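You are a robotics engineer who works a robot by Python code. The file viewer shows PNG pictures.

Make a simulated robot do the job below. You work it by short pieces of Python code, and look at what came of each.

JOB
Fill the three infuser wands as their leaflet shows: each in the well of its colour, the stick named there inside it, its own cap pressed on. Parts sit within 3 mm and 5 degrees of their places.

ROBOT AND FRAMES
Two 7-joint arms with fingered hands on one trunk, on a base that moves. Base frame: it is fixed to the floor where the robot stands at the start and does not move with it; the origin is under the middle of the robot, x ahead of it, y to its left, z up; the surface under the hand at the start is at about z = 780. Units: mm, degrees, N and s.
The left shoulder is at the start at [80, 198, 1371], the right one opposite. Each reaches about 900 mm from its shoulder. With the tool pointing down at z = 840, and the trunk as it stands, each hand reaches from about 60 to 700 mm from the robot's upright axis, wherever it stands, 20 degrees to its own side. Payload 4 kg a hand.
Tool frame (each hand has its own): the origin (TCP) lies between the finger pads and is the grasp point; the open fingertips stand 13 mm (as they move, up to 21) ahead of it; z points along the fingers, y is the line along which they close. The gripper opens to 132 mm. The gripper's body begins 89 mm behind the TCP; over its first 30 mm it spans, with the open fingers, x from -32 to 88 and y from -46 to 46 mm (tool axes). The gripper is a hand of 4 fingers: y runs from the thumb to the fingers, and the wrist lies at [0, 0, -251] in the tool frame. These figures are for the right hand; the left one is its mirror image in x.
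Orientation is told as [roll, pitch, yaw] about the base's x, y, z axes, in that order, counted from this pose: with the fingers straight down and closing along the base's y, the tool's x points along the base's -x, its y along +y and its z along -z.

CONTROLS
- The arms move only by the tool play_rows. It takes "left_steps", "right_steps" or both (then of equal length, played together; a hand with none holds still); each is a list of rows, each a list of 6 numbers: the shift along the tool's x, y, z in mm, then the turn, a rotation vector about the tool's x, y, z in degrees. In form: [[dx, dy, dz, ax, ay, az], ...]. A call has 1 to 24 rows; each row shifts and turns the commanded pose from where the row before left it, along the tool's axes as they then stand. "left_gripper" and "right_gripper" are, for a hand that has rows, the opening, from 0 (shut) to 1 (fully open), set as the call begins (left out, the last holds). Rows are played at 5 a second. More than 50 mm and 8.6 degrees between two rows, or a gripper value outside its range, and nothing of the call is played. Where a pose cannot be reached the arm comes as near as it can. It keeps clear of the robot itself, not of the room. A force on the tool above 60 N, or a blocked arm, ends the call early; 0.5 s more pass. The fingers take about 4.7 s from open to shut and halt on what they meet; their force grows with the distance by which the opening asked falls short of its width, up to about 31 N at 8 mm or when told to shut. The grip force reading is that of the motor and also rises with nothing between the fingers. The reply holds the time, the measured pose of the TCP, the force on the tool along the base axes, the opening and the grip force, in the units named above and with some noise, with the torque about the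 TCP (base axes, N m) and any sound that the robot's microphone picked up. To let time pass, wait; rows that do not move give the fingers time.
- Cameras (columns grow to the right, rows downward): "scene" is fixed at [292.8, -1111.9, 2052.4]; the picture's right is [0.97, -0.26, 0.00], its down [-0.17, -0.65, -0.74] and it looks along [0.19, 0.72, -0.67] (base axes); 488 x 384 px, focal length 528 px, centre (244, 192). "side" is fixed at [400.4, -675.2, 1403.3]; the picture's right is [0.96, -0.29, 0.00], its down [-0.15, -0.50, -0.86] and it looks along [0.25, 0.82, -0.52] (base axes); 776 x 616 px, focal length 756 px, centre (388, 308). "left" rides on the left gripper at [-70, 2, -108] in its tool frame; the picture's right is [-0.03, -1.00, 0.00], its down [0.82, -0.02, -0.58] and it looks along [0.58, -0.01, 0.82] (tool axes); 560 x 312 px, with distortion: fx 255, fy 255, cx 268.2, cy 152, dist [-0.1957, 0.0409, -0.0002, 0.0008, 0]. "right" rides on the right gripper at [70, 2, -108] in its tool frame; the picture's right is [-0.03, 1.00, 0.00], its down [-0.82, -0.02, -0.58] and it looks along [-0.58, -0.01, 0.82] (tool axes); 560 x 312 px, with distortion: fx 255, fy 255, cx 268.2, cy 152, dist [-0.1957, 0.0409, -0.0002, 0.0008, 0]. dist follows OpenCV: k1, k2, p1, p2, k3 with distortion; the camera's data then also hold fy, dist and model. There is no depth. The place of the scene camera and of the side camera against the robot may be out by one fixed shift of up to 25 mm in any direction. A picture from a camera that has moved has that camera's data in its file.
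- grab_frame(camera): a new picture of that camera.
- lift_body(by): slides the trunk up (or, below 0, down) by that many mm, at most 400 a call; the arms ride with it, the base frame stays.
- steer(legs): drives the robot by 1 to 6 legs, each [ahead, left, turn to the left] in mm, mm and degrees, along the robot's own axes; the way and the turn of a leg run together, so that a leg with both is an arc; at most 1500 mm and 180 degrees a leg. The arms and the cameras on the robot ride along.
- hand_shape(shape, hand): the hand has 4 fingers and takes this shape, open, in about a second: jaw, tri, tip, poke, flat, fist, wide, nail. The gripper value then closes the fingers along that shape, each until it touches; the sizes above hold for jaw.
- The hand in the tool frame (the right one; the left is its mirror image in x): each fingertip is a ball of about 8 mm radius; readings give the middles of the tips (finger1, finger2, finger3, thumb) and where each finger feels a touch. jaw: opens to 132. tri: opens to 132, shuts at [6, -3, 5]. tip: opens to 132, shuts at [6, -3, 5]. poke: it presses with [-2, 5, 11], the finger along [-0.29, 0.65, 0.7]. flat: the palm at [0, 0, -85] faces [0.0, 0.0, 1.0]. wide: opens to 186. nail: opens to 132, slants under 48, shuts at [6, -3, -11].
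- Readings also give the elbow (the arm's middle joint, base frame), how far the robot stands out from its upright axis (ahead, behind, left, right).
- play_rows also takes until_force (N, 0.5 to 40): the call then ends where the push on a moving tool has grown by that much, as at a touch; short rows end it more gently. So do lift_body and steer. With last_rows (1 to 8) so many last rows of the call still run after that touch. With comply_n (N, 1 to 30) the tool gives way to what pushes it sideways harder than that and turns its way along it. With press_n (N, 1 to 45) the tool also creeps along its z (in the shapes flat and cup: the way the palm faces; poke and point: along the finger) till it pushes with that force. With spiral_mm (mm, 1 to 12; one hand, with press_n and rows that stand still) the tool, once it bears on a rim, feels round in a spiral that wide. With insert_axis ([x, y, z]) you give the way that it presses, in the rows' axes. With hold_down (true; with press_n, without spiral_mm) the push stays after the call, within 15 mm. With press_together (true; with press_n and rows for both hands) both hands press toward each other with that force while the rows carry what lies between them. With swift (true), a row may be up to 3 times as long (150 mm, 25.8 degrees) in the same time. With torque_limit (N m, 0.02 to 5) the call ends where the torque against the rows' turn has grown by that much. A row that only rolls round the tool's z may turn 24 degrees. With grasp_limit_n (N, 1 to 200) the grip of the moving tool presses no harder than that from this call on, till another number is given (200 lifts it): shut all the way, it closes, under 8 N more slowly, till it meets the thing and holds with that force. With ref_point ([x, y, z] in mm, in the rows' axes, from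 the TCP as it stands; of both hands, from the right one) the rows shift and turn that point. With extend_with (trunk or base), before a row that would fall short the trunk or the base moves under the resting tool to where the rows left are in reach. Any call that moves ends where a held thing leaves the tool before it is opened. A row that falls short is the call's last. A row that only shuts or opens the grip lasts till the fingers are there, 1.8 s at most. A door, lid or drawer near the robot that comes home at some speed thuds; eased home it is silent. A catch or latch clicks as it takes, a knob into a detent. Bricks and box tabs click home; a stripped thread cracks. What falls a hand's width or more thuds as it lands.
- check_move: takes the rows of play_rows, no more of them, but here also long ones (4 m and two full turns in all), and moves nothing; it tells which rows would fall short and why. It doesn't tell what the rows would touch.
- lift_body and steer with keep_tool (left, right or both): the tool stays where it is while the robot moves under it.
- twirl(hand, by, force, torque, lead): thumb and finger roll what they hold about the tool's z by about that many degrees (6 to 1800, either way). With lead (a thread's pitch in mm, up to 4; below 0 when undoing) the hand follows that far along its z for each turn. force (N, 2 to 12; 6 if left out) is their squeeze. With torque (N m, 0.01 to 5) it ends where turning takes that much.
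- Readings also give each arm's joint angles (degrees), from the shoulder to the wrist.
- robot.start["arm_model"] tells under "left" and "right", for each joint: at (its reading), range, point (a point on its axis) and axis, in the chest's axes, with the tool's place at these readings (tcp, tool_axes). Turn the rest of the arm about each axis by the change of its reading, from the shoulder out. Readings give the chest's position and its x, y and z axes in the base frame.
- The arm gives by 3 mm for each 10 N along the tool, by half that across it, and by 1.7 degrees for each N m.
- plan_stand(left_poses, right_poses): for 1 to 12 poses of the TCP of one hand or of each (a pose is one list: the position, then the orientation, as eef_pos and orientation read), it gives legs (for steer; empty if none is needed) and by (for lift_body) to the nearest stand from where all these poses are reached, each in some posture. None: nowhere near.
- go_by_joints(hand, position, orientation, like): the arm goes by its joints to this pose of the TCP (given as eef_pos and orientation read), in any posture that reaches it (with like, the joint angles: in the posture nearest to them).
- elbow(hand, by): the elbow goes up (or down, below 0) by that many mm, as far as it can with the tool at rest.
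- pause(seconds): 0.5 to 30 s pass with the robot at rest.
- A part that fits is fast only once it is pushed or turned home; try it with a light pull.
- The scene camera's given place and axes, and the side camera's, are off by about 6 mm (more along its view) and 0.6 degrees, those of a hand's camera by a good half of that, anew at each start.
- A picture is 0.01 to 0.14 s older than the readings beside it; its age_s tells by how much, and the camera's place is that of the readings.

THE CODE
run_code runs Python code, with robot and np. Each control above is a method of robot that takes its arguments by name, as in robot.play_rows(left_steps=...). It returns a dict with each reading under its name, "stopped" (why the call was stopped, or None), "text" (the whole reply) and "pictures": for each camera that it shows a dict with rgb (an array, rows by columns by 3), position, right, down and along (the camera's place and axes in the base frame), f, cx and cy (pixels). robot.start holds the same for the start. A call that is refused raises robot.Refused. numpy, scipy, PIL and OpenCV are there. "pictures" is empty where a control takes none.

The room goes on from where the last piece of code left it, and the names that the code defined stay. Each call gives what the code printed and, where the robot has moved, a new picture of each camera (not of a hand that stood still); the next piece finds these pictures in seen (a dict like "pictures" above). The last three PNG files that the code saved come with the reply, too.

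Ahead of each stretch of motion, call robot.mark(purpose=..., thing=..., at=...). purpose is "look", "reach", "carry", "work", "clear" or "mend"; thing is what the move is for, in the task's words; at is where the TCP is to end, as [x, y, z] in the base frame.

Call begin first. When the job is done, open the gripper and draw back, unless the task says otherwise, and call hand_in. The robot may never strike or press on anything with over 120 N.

Request:
begin()

```text
The code runs in /workdir/runs/start0.
time_s: 0.0
left_eef_pos: [348.4, 169.5, 1030.9]
left_orientation: [0.0, 0.0, -0.1]
left_wrist_force: [-0.4, 0.1, -0.4]
left_torque: [0.0, -0.02, -0.01]
left_grip_width: 132.0
left_finger_force: 0.0
left_shape: jaw
left_fingertips: [[-17.8, 73.8, 4.7], [18.2, 74.4, 4.6], [17.6, -74.0, 5.3], [-18.0, -73.9, 4.2]]
left_joint angles: [-5.7, -59.3, 95.1, 82.3, 105.8, 163.9, -158.4]
left_elbow: [64.4, 198.8, 1170.4]
right_eef_pos: [366.5, -132.8, 1002.2]
right_orientation: [0.0, 0.1, 0.0]
right_wrist_force: [-0.8, -0.2, 0.5]
right_torque: [0.02, 0.04, -0.01]
right_grip_width: 131.9
right_finger_force: 0.0
right_shape: jaw
right_fingertips: [[18.2, 74.3, 4.7], [-18.2, 73.8, 5.4], [-17.4, -74.2, 4.2], [18.4, -74.2, 4.9]]
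right_joint angles: [-12.9, -47.2, 83.7, 81.6, 105.8, 163.9, 28.7]
right_elbow: [82.8, -196.9, 1142.9]
trunk travel left (down, up): [-780.0, 60.0]
robot x, y, heading: [-1.6, -3.6, -0.0]
stands out: [444.0, 275.0, 275.0, 290.0]
chest position: [-0.1, -1.0, 1370.4]
chest axes: [[1.0, 0.0, -0.0008], [0.0, 1.0, -0.0001], [0.0008, 0.0001, 1.0]]
at 0 s; pictures: scene, right, left, side
```

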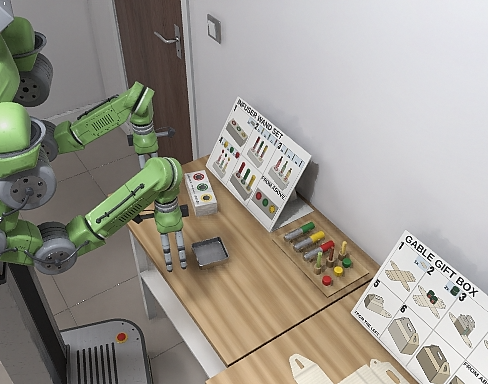

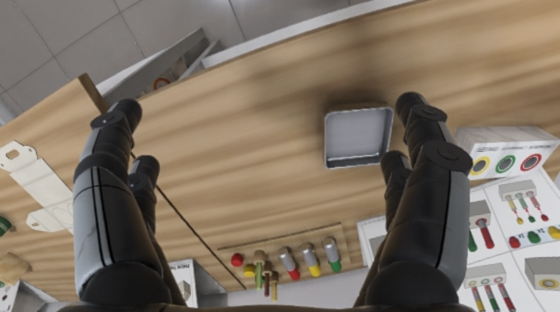

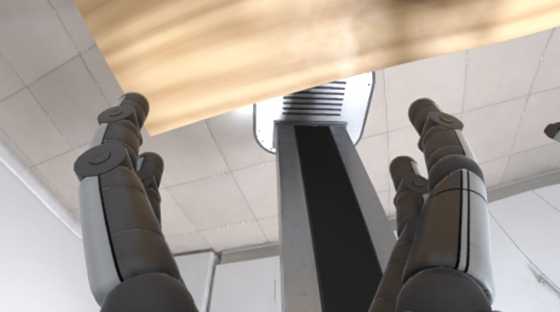

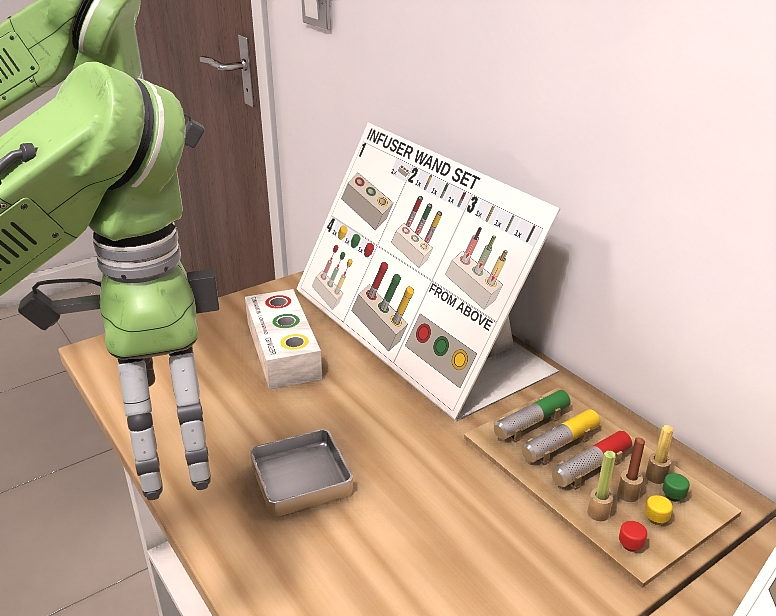

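```python
from PIL import Image
import cv2, json
P=robot.start['pictures']
print(robot.start.keys())
for k,v in P.items(): print(k,{a:b for a,b in v.items() if a!='rgb'})
def crop(p,box,s,name):
    im=Image.fromarray(p['rgb'] if isinstance(p,dict) else p).crop(box)
    im=im.resize((int(im.width*s),int(im.height*s)),Image.LANCZOS); im.save(name)
crop(P['side'],(290,110,570,430),4,'a.png')
crop(P['side'],(230,270,340,400),8,'b.png')
crop(P['side'],(470,370,750,590),5,'c.png')
print(robot.start['arm_model'])
```

```text
dict_keys(['stopped', 'text', 'time_s', 'left_eef_pos', 'left_orientation', 'left_wrist_force', 'left_torque', 'left_grip_width', 'left_finger_force', 'left_shape', 'left_fingertips', 'left_joint angles', 'left_elbow', 'right_eef_pos', 'right_orientation', 'right_wrist_force', 'right_torque', 'right_grip_width', 'right_finger_force', 'right_shape', 'right_fingertips', 'right_joint angles', 'right_elbow', 'trunk travel left (down, up)', 'robot x, y, heading', 'stands out', 'chest position', 'chest axes', 'pictures', 'arm_model'])
scene {'position': array([  292.8, -1111.9,  2052.4]), 'right': array([ 0.966 , -0.2587,  0.    ]), 'down': array([-0.1738, -0.649 , -0.7406]), 'along': array([ 0.1916,  0.7154, -0.6719]), 'f': 527.5, 'cx': 244.0, 'cy': 192.0, 'age_s': 0.114}
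right {'position': array([ 296.4, -129.2, 1112.9]), 'right': array([0.0255, 0.9997, 0.0012]), 'down': array([ 0.8168, -0.0215,  0.5765]), 'along': array([ 0.5763, -0.0138, -0.8171]), 'f': 255.0, 'cx': 268.2, 'cy': 152.0, 'fy': 255.0, 'dist': array([-0.1957,  0.0409, -0.0002,  0.0008,  0.    ]), 'model': 'radial', 'age_s': 0.1}
left {'position': array([ 418.6,  172.6, 1138.1]), 'right': array([ 2.510e-02, -9.997e-01,  5.000e-04]), 'down': array([-0.8164, -0.0202,  0.5771]), 'along': array([-0.5769, -0.0148, -0.8167]), 'f': 255.0, 'cx': 268.2, 'cy': 152.0, 'fy': 255.0, 'dist': array([-0.1957,  0.0409, -0.0002,  0.0008,  0.    ]), 'model': 'radial', 'age_s': 0.11}
side {'position': array([ 400.4, -675.2, 1403.3]), 'right': array([ 0.9556, -0.2947,  0.    ]), 'down': array([-0.1527, -0.4953, -0.8552]), 'along': array([ 0.252 ,  0.8172, -0.5183]), 'f': 756.3, 'cx': 388.0, 'cy': 308.0, 'age_s': 0.119}
{'left': {'at': [-5.75, -59.28, 95.11, 82.26, 105.83, 163.86, -158.42], 'range': [[-107.0, 107.0], [-66.0, 124.0], [-26.0, 95.0], [2.0, 147.0], [-164.0, 164.0], [-164.0, 164.0], [-172.0, 172.0]], 'point': [[78.8, 197.4, 100.3], [78.9, 197.4, 0.2], [-64.7, 211.9, -85.7], [62.3, 199.1, -200.7], [164.9, 188.8, -186.4], [346.9, 170.5, -88.5], [347.0, 170.5, -158.5]], 'axis': [[-0.0008, -0.0001, 1.0], [-0.1001, -0.995, -0.0001], [-0.1001, -0.995, -0.0001], [-0.1001, -0.995, -0.0001], [-0.8773, 0.0884, -0.4717], [-0.8061, 0.3185, 0.4987], [-0.0018, 0.0001, 1.0]], 'slides': [False, False, False, False, False, False, False], 'tcp': [347.3, 170.5, -339.8], 'tool_axes': [[-1.0, 0.0, -0.0018], [0.0, 1.0, -0.0001], [0.0018, -0.0001, -1.0]]}, 'right': {'at': [-12.9, -47.22, 83.67, 81.62, 105.83, 163.87, 28.74], 'range': [[-107.0, 107.0], [-66.0, 124.0], [-26.0, 95.0], [2.0, 147.0], [-164.0, 164.0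], [-164.0, 164.0], [-172.0, 172.0]], 'point': [[78.8, -197.6, 100.2], [78.9, -197.6, 0.2], [-41.2, -225.1, -114.0], [84.4, -196.4, -227.6], [184.9, -173.3, -213.3], [363.3, -132.5, -115.6], [363.4, -132.4, -185.6]], 'axis': [[0.0008, 0.0001, -1.0], [0.2233, -0.9747, 0.0001], [0.2233, -0.9747, 0.0001], [0.2233, -0.9747, 0.0001], [0.8598, 0.197, 0.4712], [0.7599, 0.4164, -0.4992], [0.0011, 0.0003, -1.0]], 'slides': [False, False, False, False, False, False, False], 'tcp': [363.6, -132.4, -366.9], 'tool_axes': [[-1.0, 0.0002, -0.0011], [0.0002, 1.0, 0.0003], [0.0011, 0.0003, -1.0]]}}
at 0 s; pictures: a.png, b.png, c.png
```

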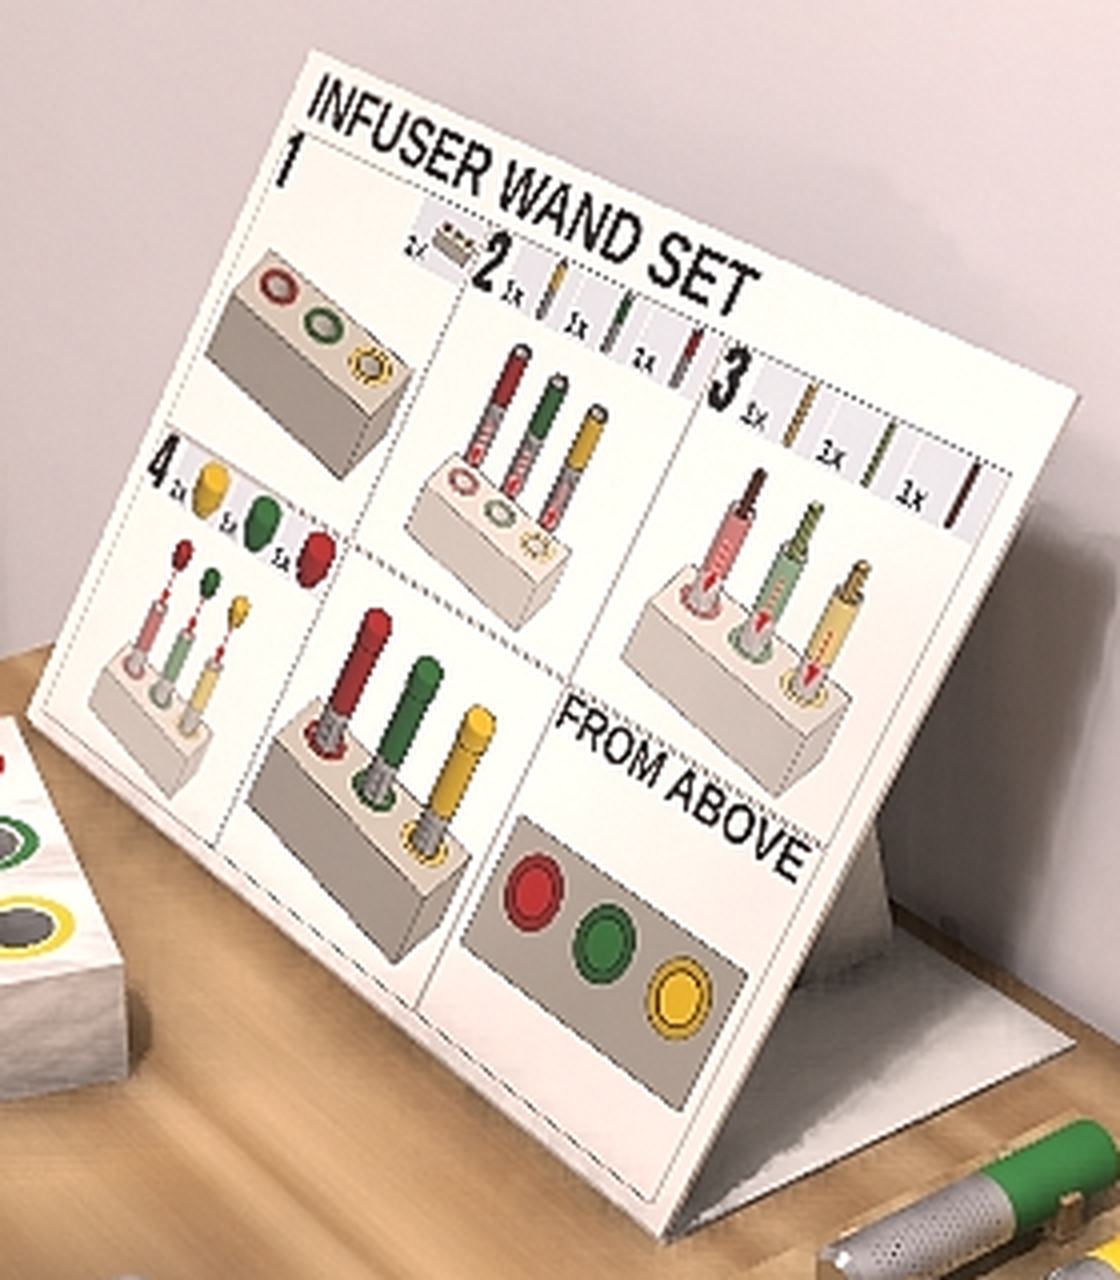

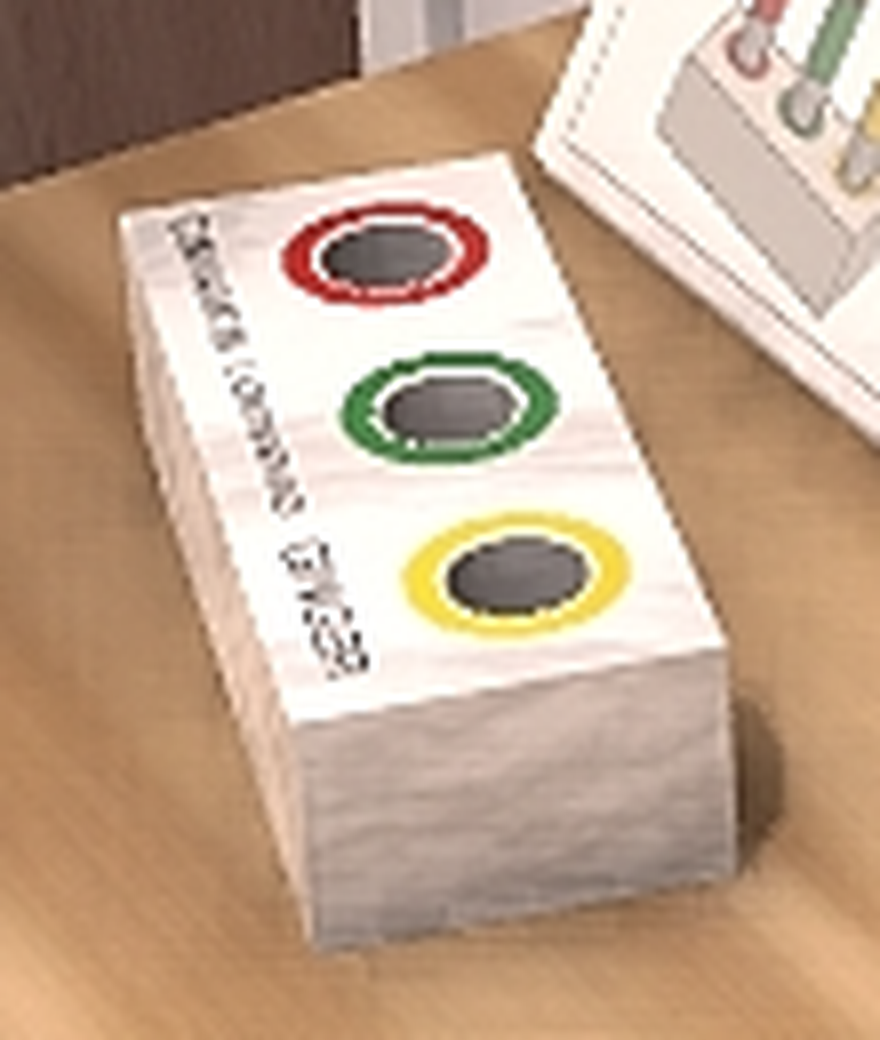

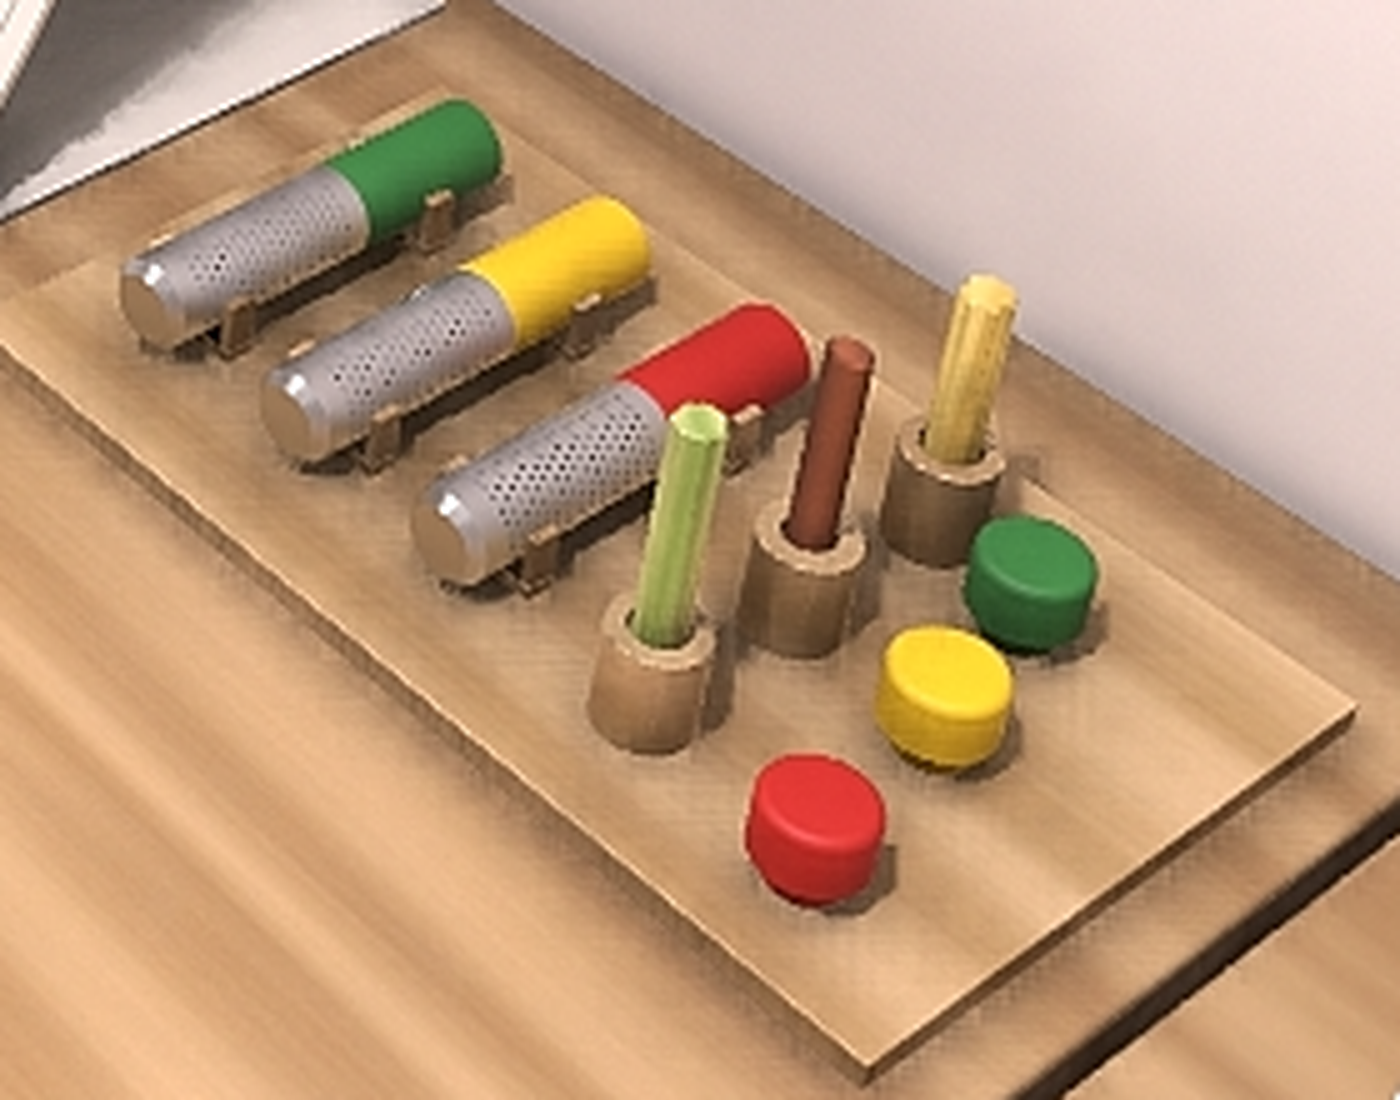

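```python
from scipy.spatial.transform import Rotation as Rot
from scipy.optimize import least_squares
np.set_printoptions(precision=2,suppress=True,linewidth=160)
def grab(cam,n=1):
    acc=None
    for i in range(n):
        r=robot.grab_frame(camera=cam)
        p=r['pictures'][cam]
        acc=p['rgb'].astype(float) if acc is None else acc+p['rgb']
    p=dict(p); p['rgb']=(acc/n+0.5).astype(np.uint8); return p
S0={c:grab(c,6) for c in ['side','scene','right','left']}
def ray(p,u,v):
    if 'dist' in p:
        K=np.array([[p['f'],0,p['cx']],[0,p['fy'],p['cy']],[0,0,1]])
        x,y=cv2.undistortPointsIter(np.array([[[u,v]]],float),K,np.array(p['dist']),None,None,(3,100,1e-9))[0,0]
    else: x,y=(u-p['cx'])/p['f'],(v-p['cy'])/p['f']
    d=p['along']+x*p['right']+y*p['down']; return np.array(p['position'],float),d/np.linalg.norm(d)
def onz(p,u,v,z):
    o,d=ray(p,u,v); return o+d*(z-o[2])/d[2]
def proj(p,X):
    q=np.asarray(X,float)-p['position']; z=q@p['along']; x=q@p['right']/z; y=q@p['down']/z
    if 'dist' in p:
        k1,k2,p1,p2,k3=p['dist']; r2=x*x+y*y; g=1+k1*r2+k2*r2*r2
        x,y=x*g+2*p1*x*y+p2*(r2+2*x*x), y*g+p1*(r2+2*y*y)+2*p2*x*y
    return np.stack([p['cx']+p['f']*x,p['cy']+p['f']*y],-1)
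def tri(obs):
    A=np.zeros((3,3));b=np.zeros(3)
    for p,u,v in obs:
        o,d=ray(p,u,v); M=np.eye(3)-np.outer(d,d); A+=M;b+=M@o
    X=np.linalg.solve(A,b); return X,[proj(p,X)-[u,v] for p,u,v in obs]
crop(S0['scene'],(170,150,390,310),6,'a.png')
crop(S0['right'],(200,210,380,312),7,'b.png')
crop(S0['right'],(420,100,560,312),6,'c.png')
```

```text
at 0 s; pictures: a.png, b.png, c.png
```

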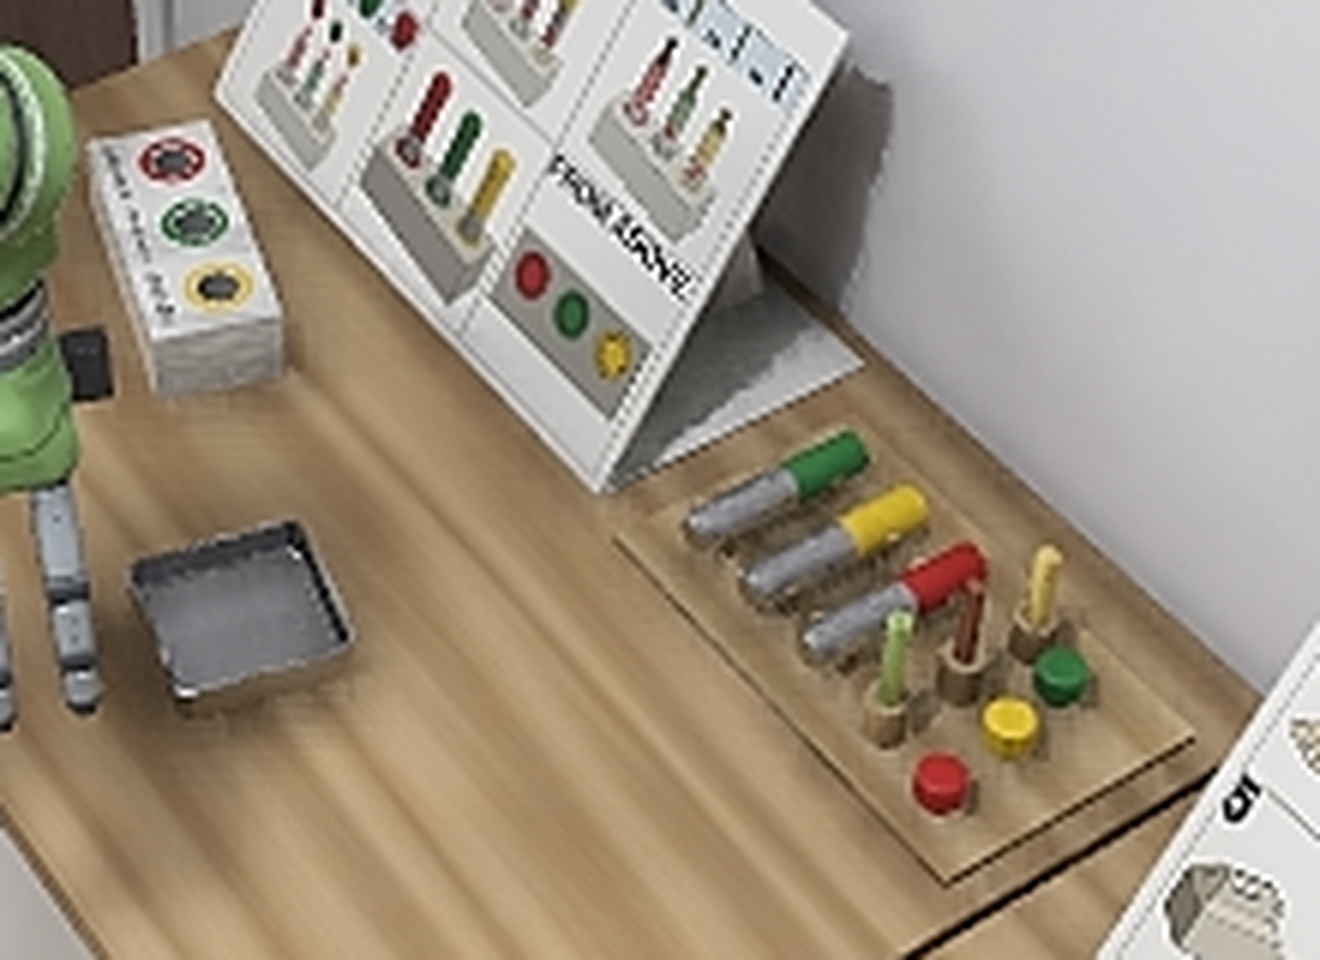

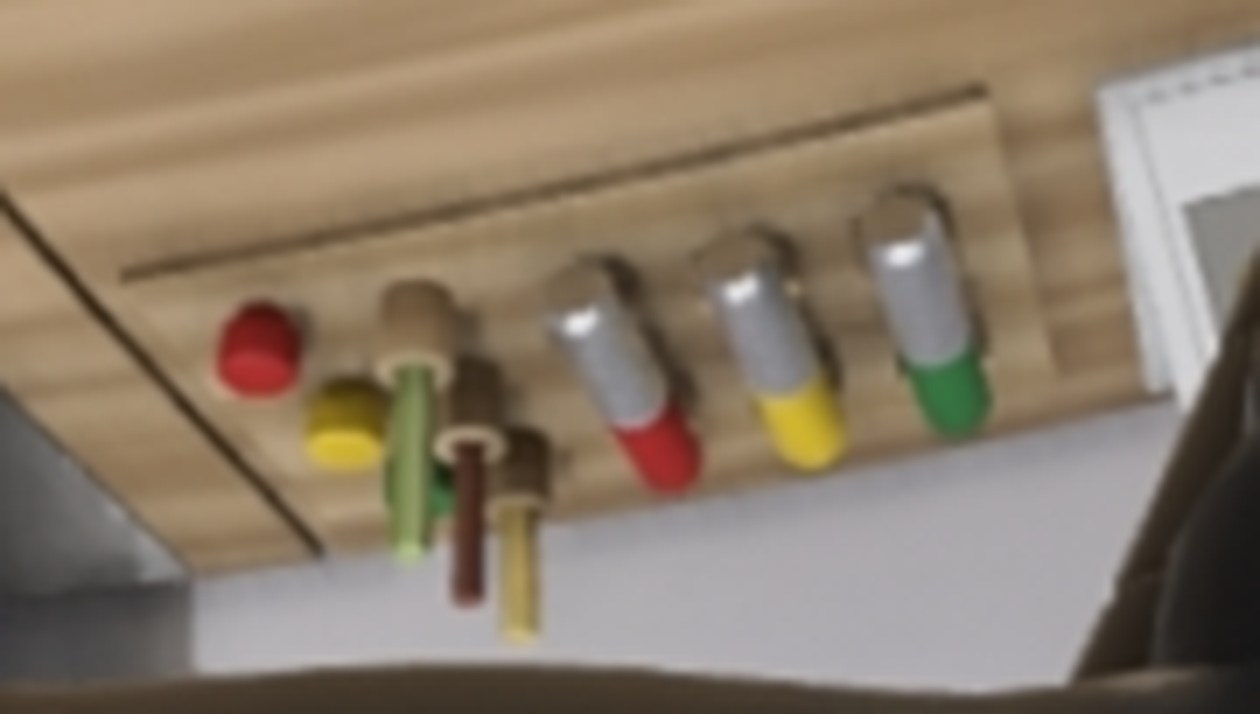

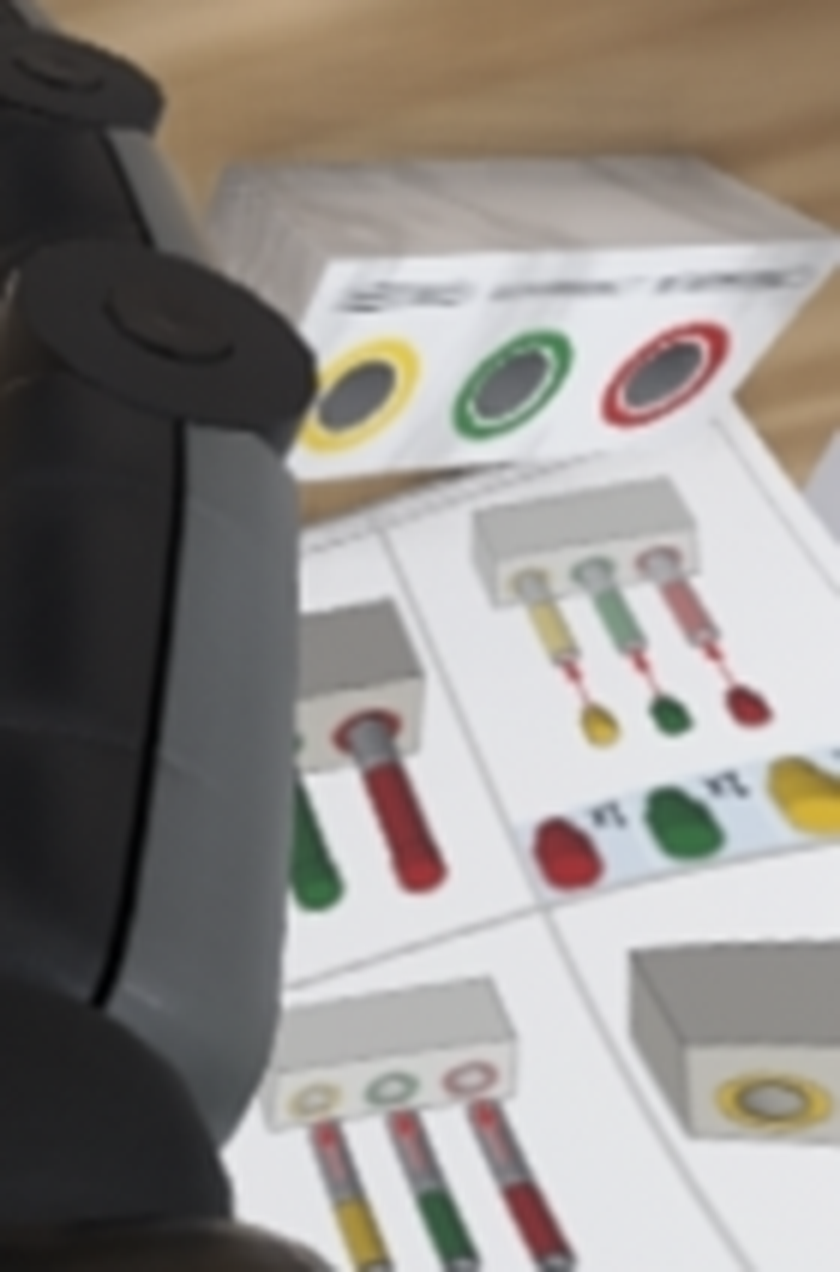

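```python
def cv_(o,s,d): return {k:(o[0]+v[0]/s,o[1]+v[1]/s) for k,v in d.items()}
O={'side':{**cv_((470,370),5,dict(cR=(817,797),cY=(947,668),cG=(1034,555),sG=(699,422),sR=(850,353),sY=(990,291),b1=(868,1068),b2=(1357,707),eG=(143,313),eY=(287,428),eR=(440,547))),
 **cv_((230,270),8,dict(wR=(386,254),wG=(449,408),wY=(517,575),t1=(120,213),t2=(507,152),t3=(727,643),t4=(297,720),u4=(315,950),u3=(738,873))),
 **cv_((290,110),4,dict(l1=(312,48),l2=(1078,394),l3=(665,1240),l4=(28,715),l5=(1076,1043)))},
 'scene':cv_((170,150),6,dict(wR=(172,161),wG=(195,222),wY=(218,286),cR=(941,775),cY=(1011,718),cG=(1062,667),sG=(900,620),sR=(976,586),sY=(1048,553),eG=(695,528),eY=(752,585),eR=(813,641),b0=(613,536),b1=(946,880),b2=(1195,737),t1=(88,140),t2=(208,119),t3=(280,316),t4=(148,340),u4=(158,396),u3=(283,372),l2=(850,35),l3=(601,493),l4=(215,97),l5=(864,364))),
 'right':{**cv_((200,210),7,dict(cR=(258,370),cY=(345,447),sG=(410,552),sR=(467,598),sY=(520,635),eR=(580,290),eY=(733,258),eG=(897,220),b1=(122,282),b0=(987,98),l3=(1098,90))),
 **cv_((420,100),6,dict(wY=(357,394),wG=(513,384),wR=(665,374),t4=(330,260),u4=(228,165),t2=(732,398)))}}
def adj(p,d):
    R=Rot.from_rotvec(np.radians(d[3:6])); q=dict(p); q['position']=p['position']+d[:3]
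    for k in['right','down','along']: q[k]=R.apply(p[k])
    return q
names=[n for n in sorted(set().union(*[set(o) for o in O.values()])) if sum(n in o for o in O.values())>1]
X0=np.array([tri([(S0[c],*O[c][n]) for c in O if n in O[c]])[0] for n in names])
def cams(x):
    sh=np.r_[x[18:21],0,0,0]
    return {'side':adj(S0['side'],x[:6]+sh),'scene':adj(S0['scene'],x[6:12]+sh),'right':adj(S0['right'],x[12:18])}
def res(x):
    C=cams(x); X=x[21:].reshape(-1,3); r=[]
    for i,n in enumerate(names):
        for c in O:
            if n in O[c]: r+=list((proj(C[c],X[i])-O[c][n])/0.4)
    r+=list(x[:21]/np.array([4]*3+[.4]*3+[4]*3+[.4]*3+[2]*3+[.25]*3+[12]*3))
    r+=[(X[names.index(n),2]-780)/3 for n in['u3','u4','l5']]
    return np.array(r)
s=least_squares(res,np.r_[np.zeros(21),X0.ravel()]); print(s.cost,s.x[:21])
C0=cams(s.x); PT=dict(zip(names,s.x[21:].reshape(-1,3)))
for n,x0 in zip(names,X0): print(n,PT[n],x0)
```

```text
63.898540235909884 [-1.75  3.12  3.03  0.1   0.1   0.41  2.18 -3.5  -1.37  0.19 -0.26 -0.24 -0.11  0.1  -1.34 -0.32  0.07 -0.17  3.91 -3.47 14.93]
b0 [705.92   4.49 786.82] [685.11  -5.08 796.85]
b1 [ 796.2  -260.17  785.55] [ 785.86 -263.86  783.05]
b2 [ 951.68 -210.75  791.09] [ 905.68 -252.56  829.81]
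cG [ 893.33 -167.64  813.61] [ 849.49 -214.14  853.93]
cR [ 808.65 -214.14  810.92] [ 797.84 -218.96  807.72]
cY [ 855.82 -190.52  811.67] [ 844.17 -195.55  809.17]
eG [742.62 -19.48 801.52] [733.65 -25.68 799.88]
eR [ 775.99 -112.95  799.81] [ 767.15 -117.49  798.38]
eY [758.93 -67.33 801.08] [749.75 -72.74 799.69]
l2 [ 849.33   83.64 1045.99] [ 830.08   59.19 1043.66]
l3 [709.69  39.45 782.54] [700.28  31.7  781.07]
l4 [573.22 428.62 790.67] [568.86 437.11 765.7 ]
l5 [891.06 100.64 780.98] [852.01  43.48 815.82]
sG [ 799.66 -164.36  874.97] [ 788.13 -169.83  872.21]
sR [ 847.05 -149.04  869.06] [ 834.62 -154.81  866.52]
sY [ 894.88 -132.87  861.79] [ 881.14 -138.93  859.77]
t1 [481.1  362.52 827.98] [478.15 388.32 791.44]
t2 [562.79 404.76 803.61] [549.3  368.39 814.56]
t3 [559.53 170.78 836.48] [553.5  175.62 814.35]
t4 [486.12 178.18 830.28] [478.29 166.58 829.44]
u3 [561.47 182.79 779.06] [557.   194.08 751.44]
u4 [485.95 178.45 782.04] [481.33 175.16 775.13]
wG [528.75 267.22 831.57] [519.87 249.89 834.15]
wR [526.8  323.41 832.59] [517.1  301.82 837.33]
wY [530.51 210.48 830.61] [522.42 197.29 830.87]
at 0 s; pictures: none, as the robot has not moved
```

```python
th=np.radians(18.8); nv=np.array([np.cos(th),np.sin(th),0]); tv=np.array([-np.sin(th),np.cos(th),0])
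def nt(X): return np.array([X@nv,X@tv,X[2]])
for c,u,v,z in [('side',60,350,780),('side',212,615,780),('side',303,272,780),('side',775,508,780),('scene',228,366,780),('scene',127,225,780),('right',140,98,780),('right',420,2,780)]:
    X=onz(C0[c],u,v,z); print(c,u,v,X,nt(X))
for u,v in[(150,135),(559,18)]:
    X=onz(S0['left'],u,v,780);print(X,nt(X))
crop(S0['scene'],(0,150,260,384),5,'a.png')
crop(S0['left'],(0,0,560,312),2.5,'b.png')
crop(S0['right'],(0,0,560,312),2.5,'c.png')
for n in PT: print(n,nt(PT[n]))
```

```text
side 60 350 [199.7  367.63 780.  ] [307.52 283.66 780.  ]
side 212 615 [ 373.86 -166.49  780.  ] [ 300.26 -278.09  780.  ]
side 303 272 [597.6  503.62 780.  ] [728.01 284.17 780.  ]
side 775 508 [1001.5  -209.07  780.  ] [ 880.69 -520.67  780.  ]
scene 228 366 [ 455.39 -398.85  780.  ] [ 302.56 -524.33  780.  ]
scene 127 225 [249.98 200.79 780.  ] [301.35 109.52 780.  ]
right 140 98 [ 428.   -322.63  780.  ] [ 301.19 -443.35  780.  ]
right 420 2 [304.44  59.4  780.  ] [307.34 -41.88 780.  ]
[196.31 369.9  780.  ] [305.05 286.9  780.  ]
[ 423.33 -264.87  780.  ] [ 315.38 -387.16  780.  ]
b0 [ 669.7  -223.24  786.82]
b1 [ 669.88 -502.88  785.55]
b2 [ 832.99 -506.2   791.09]
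cG [ 791.65 -446.58  813.61]
cR [ 696.5  -463.32  810.92]
cY [ 748.77 -456.16  811.67]
eG [ 696.72 -257.76  801.52]
eR [ 698.19 -357.    799.81]
eY [ 696.74 -308.32  801.08]
l2 [ 830.97 -194.54 1045.99]
l3 [ 684.54 -191.36  782.54]
l4 [680.77 221.03 790.67]
l5 [ 875.95 -191.89  780.98]
sG [ 704.03 -413.3   874.97]
sR [ 753.83 -414.06  869.06]
sY [ 804.32 -414.17  861.79]
t1 [572.26 188.14 827.98]
t2 [663.2  201.79 803.61]
t3 [584.72 -18.65 836.48]
t4 [517.6   12.01 830.28]
u3 [590.42  -7.91 779.06]
u4 [517.54  12.32 782.04]
wG [586.66  82.57 831.57]
wR [602.92 136.39 832.59]
wY [570.03  28.29 830.61]
at 0 s; pictures: a.png, b.png, c.png
```

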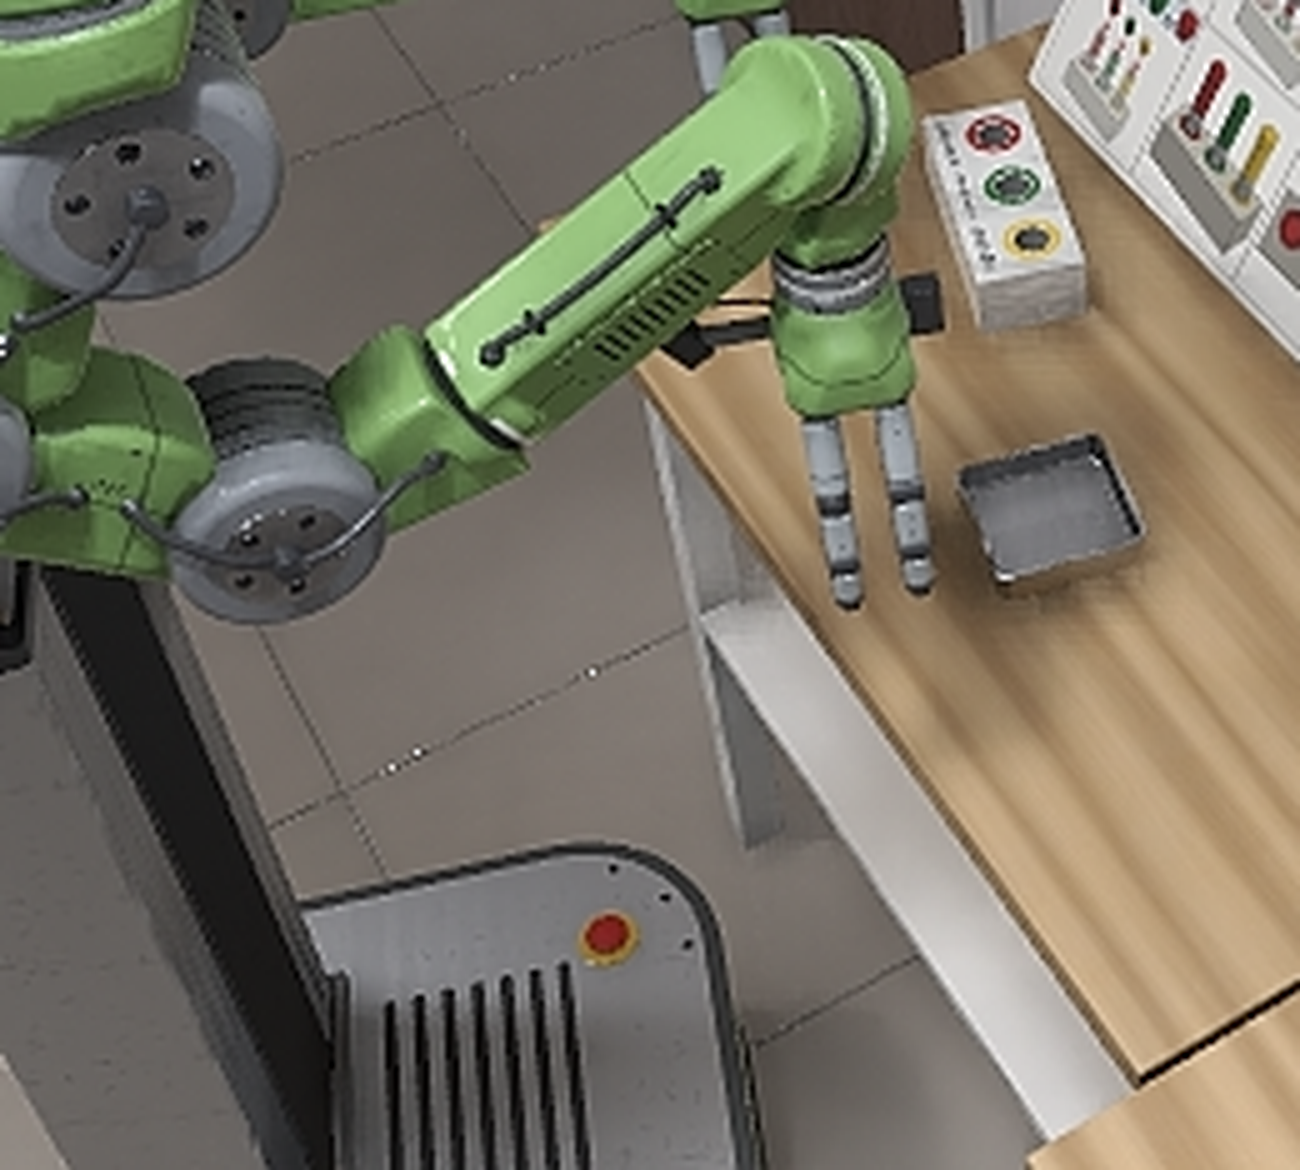

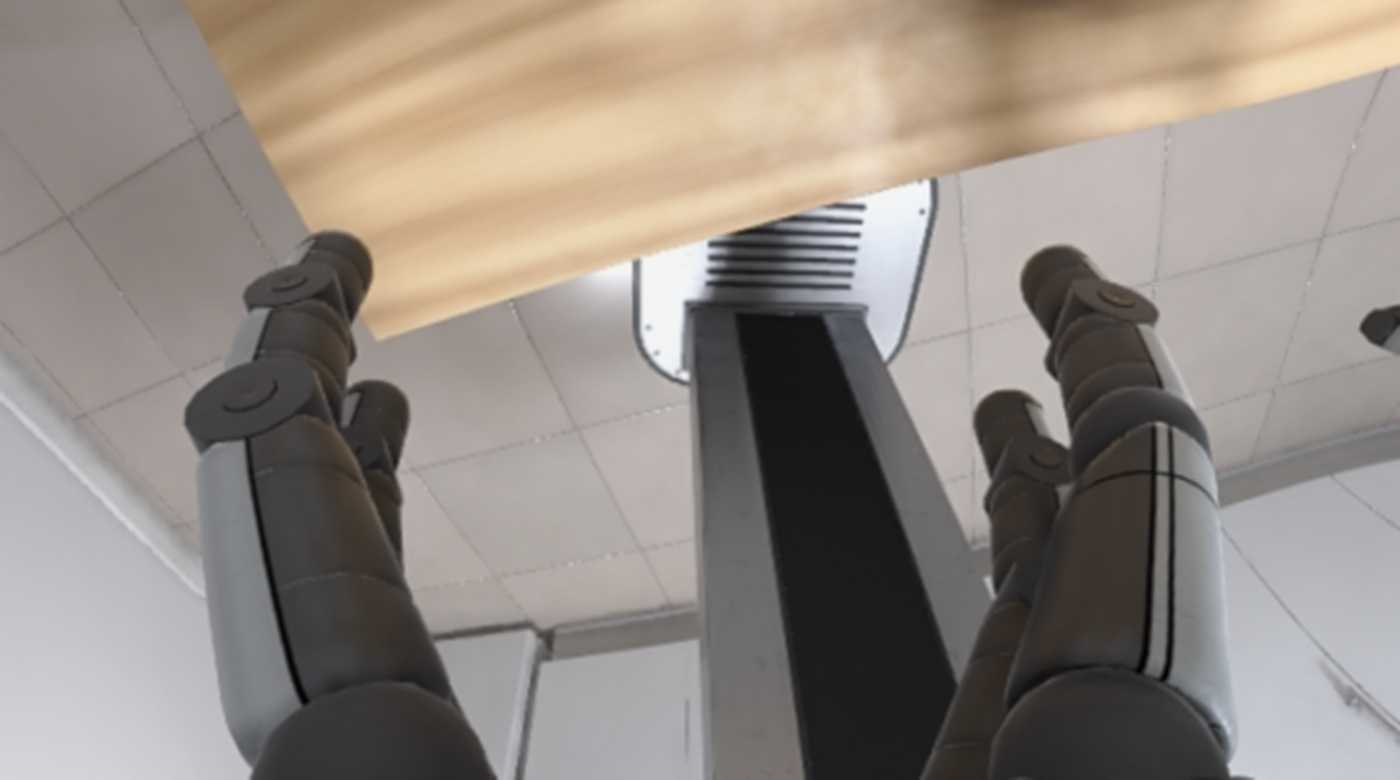

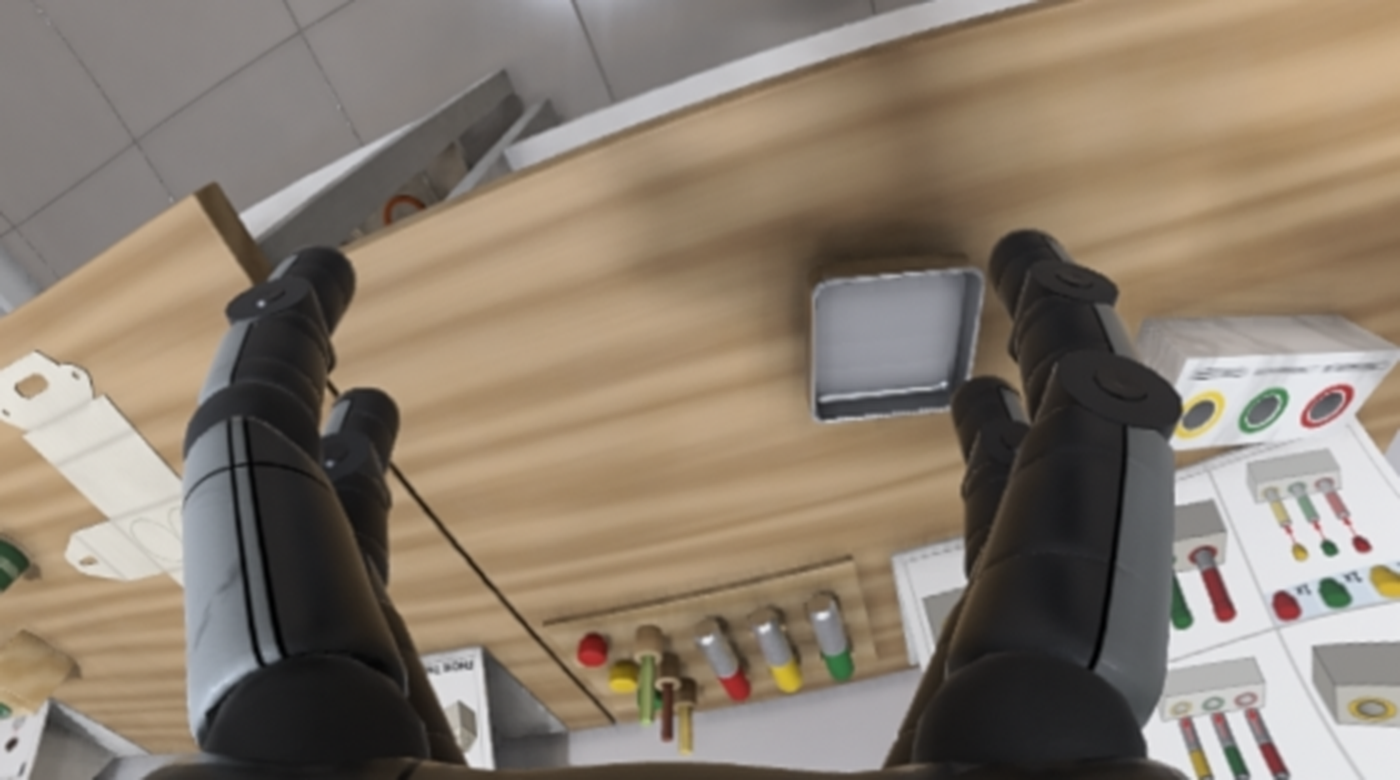

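```python
c=C0['scene']
F=onz(c,150,319.6,0);print('foot',F,nt(F))
o,d=ray(c,140.5,274); 
for z in (250,300,350,400,450): print('shelf',z,nt(onz(c,140.5,274,z)),nt(onz(c,209,378,z)), nt(onz(C0['right'],505/2.5,148/2.5,z)))
print('rfoot',nt(onz(C0['right'],548/2.5,102/2.5,0)),nt(onz(C0['right'],503/2.5,70/2.5,0)), 'next table corner',nt(onz(C0['right'],196/2.5,190/2.5,780)))
for z in (100,150,200,250,300): print('base',z,onz(c,62,332,z),onz(c,110,320,z),onz(c,143,336,z),onz(c,151,380,z),'|',onz(S0['left'],636/2.5,290/2.5,z),onz(S0['left'],932/2.5,220/2.5,z),onz(S0['left'],686/2.5,302/2.5,z),onz(S0['left'],866/2.5,307/2.5,z))
def ori(R): # tool axes as columns -> rpy
    return Rot.from_matrix(R@np.diag([-1,1,-1.])).as_euler('xyz',degrees=True)
def Rof(o): return Rot.from_euler('xyz',o,degrees=True).as_matrix()@np.diag([-1,1,-1.])
def frame(x,z):
    z=np.array(z,float);z/=np.linalg.norm(z);x=np.array(x,float);x-=z*(x@z);x/=np.linalg.norm(x);return np.c_[x,np.cross(z,x),z]
UP=np.array([0,0,1.])
poses=[[*(PT['eG']+80*nv),*ori(frame(nv,-UP))],[*(PT['eR']+80*nv),*ori(frame(nv,-UP))],[*PT['sY'],0,0,18.8],[*PT['cG'],0,0,18.8]]
print(robot.plan_stand(right_poses=[list(map(float,p)) for p in poses]))
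poses+=[[527,323,990,0,0,60],[527,323,900,0,0,60]]
print(robot.plan_stand(right_poses=[list(map(float,p)) for p in poses]))
```

```text
foot [259.44 359.02   0.  ] [361.3  256.25   0.  ]
shelf 250 [379.63 321.37 250.  ] [ 374.69 -265.84  250.  ] [ 365.86 -509.84  250.  ]
shelf 300 [367.04 280.7  300.  ] [ 362.24 -290.33  300.  ] [ 358.49 -492.89  300.  ]
shelf 350 [354.45 240.04 350.  ] [ 349.78 -314.83  350.  ] [ 351.12 -475.94  350.  ]
shelf 400 [341.86 199.38 400.  ] [ 337.33 -339.32  400.  ] [ 343.75 -458.98  400.  ]
shelf 450 [329.27 158.71 450.  ] [ 324.87 -363.82  450.  ] [ 336.38 -442.03  450.  ]
rfoot [ 359.19 -489.51    0.  ] [ 280.56 -537.35   -0.  ] next table corner [ 228.89 -518.36  780.  ]
base 100 [-112.02  323.15  100.  ] [ 91.84 331.06 100.  ] [221.36 212.74 100.  ] [226.9    2.68 100.  ] | [-115.71  221.62  100.  ] [  41.98 -298.3   100.  ] [-138.29  129.69  100.  ] [-137.53 -209.56  100.  ]
base 150 [-101.57  286.48  150.  ] [ 97.11 294.19 150.  ] [223.33 178.88 150.  ] [228.73 -25.85 150.  ] | [-89.97 219.26 150.  ] [  60.12 -275.62  150.  ] [-111.47  131.75  150.  ] [-110.75 -191.15  150.  ]
base 200 [-91.12 249.8  200.  ] [102.38 257.31 200.  ] [225.3  145.01 200.  ] [230.56 -54.37 200.  ] | [-64.24 216.9  200.  ] [  78.26 -252.93  200.  ] [-84.65 133.82 200.  ] [ -83.96 -172.74  200.  ]
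base 250 [-80.67 213.13 250.  ] [107.64 220.44 250.  ] [227.27 111.14 250.  ] [232.39 -82.89 250.  ] | [-38.5  214.54 250.  ] [  96.4  -230.25  250.  ] [-57.82 135.89 250.  ] [ -57.18 -154.34  250.  ]
base 300 [-70.22 176.45 300.  ] [112.91 183.56 300.  ] [229.24  77.28 300.  ] [ 234.22 -111.42  300.  ] | [-12.77 212.18 300.  ] [ 114.54 -207.57  300.  ] [-31.   137.95 300.  ] [ -30.39 -135.93  300.  ]
{'stopped': None, 'text': 'legs: [[300.0, 0.0, 0.0], [0.0, 0.0, 15.0]]\nby: -100.0', 'legs': [[300.0, 0.0, 0.0], [0.0, 0.0, 15.0]], 'by': -100.0, 'pictures': {}}
{'stopped': None, 'text': 'legs: [[225.0, 0.0, 0.0], [0.0, 0.0, 30.0]]\nby: -100.0', 'legs': [[225.0, 0.0, 0.0], [0.0, 0.0, 30.0]], 'by': -100.0, 'pictures': {}}
at 0 s; pictures: scene, side
```

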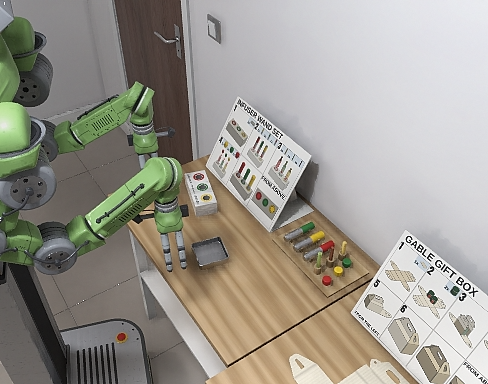

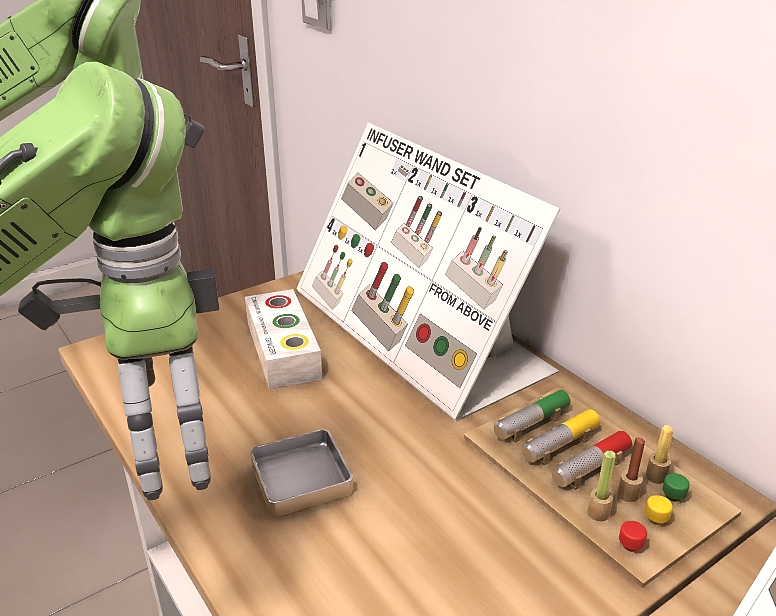

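```python
from PIL import ImageDraw
def view(p,box,s,name,pts=(),lines=(),grid=0):
    im=Image.fromarray(p['rgb']).crop(box); im=im.resize((int(im.width*s),int(im.height*s)),Image.BICUBIC); d=ImageDraw.Draw(im)
    f=lambda X:(proj(p,X)-box[:2])*s
    for X in pts:
        u,v=f(X); d.line([u-6,v,u+6,v],fill=(0,255,255)); d.line([u,v-6,u,v+6],fill=(0,255,255))
    for L in lines: d.line([tuple(q) for q in f(np.array(L))],fill=(0,255,255))
    if name: im.save(name)
    return im
def circ(c,r,ax=UP):
    R=frame([1,0.3,0.2],ax); a=np.linspace(0,2*np.pi,49); return np.array(c)+r*(np.outer(np.cos(a),R[:,0])+np.outer(np.sin(a),R[:,1]))
L=[]
for k in 'GYR':
    e=PT['e'+k]
    L+=[circ(e,9.5,nv),circ(e+62*nv,12,nv),circ(e+110*nv,12,nv)]
view(C0['side'],(485,380,645,500),8,'a.png',lines=L)
view(C0['side'],(485,380,645,500),8,'b.png')
r0=robot.start; p0=np.array(r0['right_eef_pos']); R0=Rof(r0['right_orientation'])
T=lambda q:p0+R0@np.array(q,float)
view(C0['side'],(0,40,260,520),2.5,'c.png',pts=[T(q) for q in r0['right_fingertips']]+[T([x,0,z]) for x in(-100,-75,-50,0,50,75,100) for z in(-100,-150,-200,-250,-300)])
for u,v in[(237,302),(440,193),(386,412),(588,298),(543,533),(748,410)]:
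    print([nt(onz(C0['side'],470+u/5,370+v/5,z)) for z in(800,805)])
for u,v in[(252,448),(327,430),(353,478),(272,505)]: print('tray',onz(C0['side'],u,v,805))
print(tri([(C0['side'],327,431),(C0['right'],388,163)]),tri([(C0['side'],272,505),(C0['right'],326,113)]))
```

```text
[array([ 718.99, -267.7 ,  800.  ]), array([ 714.52, -271.74,  805.  ])]
[array([ 792.13, -266.98,  800.  ]), array([ 787.07, -271.03,  805.  ])]
[array([ 719.85, -318.12,  800.  ]), array([ 715.37, -321.75,  805.  ])]
[array([ 791.49, -317.87,  800.  ]), array([ 786.44, -321.5 ,  805.  ])]
[array([ 719.42, -368.55,  800.  ]), array([ 714.95, -371.77,  805.  ])]
[array([ 791.28, -368.52,  800.  ]), array([ 786.23, -371.74,  805.  ])]
tray [443.83  36.31 805.  ]
tray [537.81  42.43 805.  ]
tray [547.73 -48.48 805.  ]
tray [451.87 -63.21 805.  ]
(array([541.31,  54.48, 796.66]), [array([ 0.88, -2.4 ]), array([-1.18, -1.61])]) (array([452.84, -55.89, 798.1 ]), [array([ 0.29, -0.37]), array([-0.18, -0.35])])
at 0 s; pictures: a.png, b.png, c.png
```

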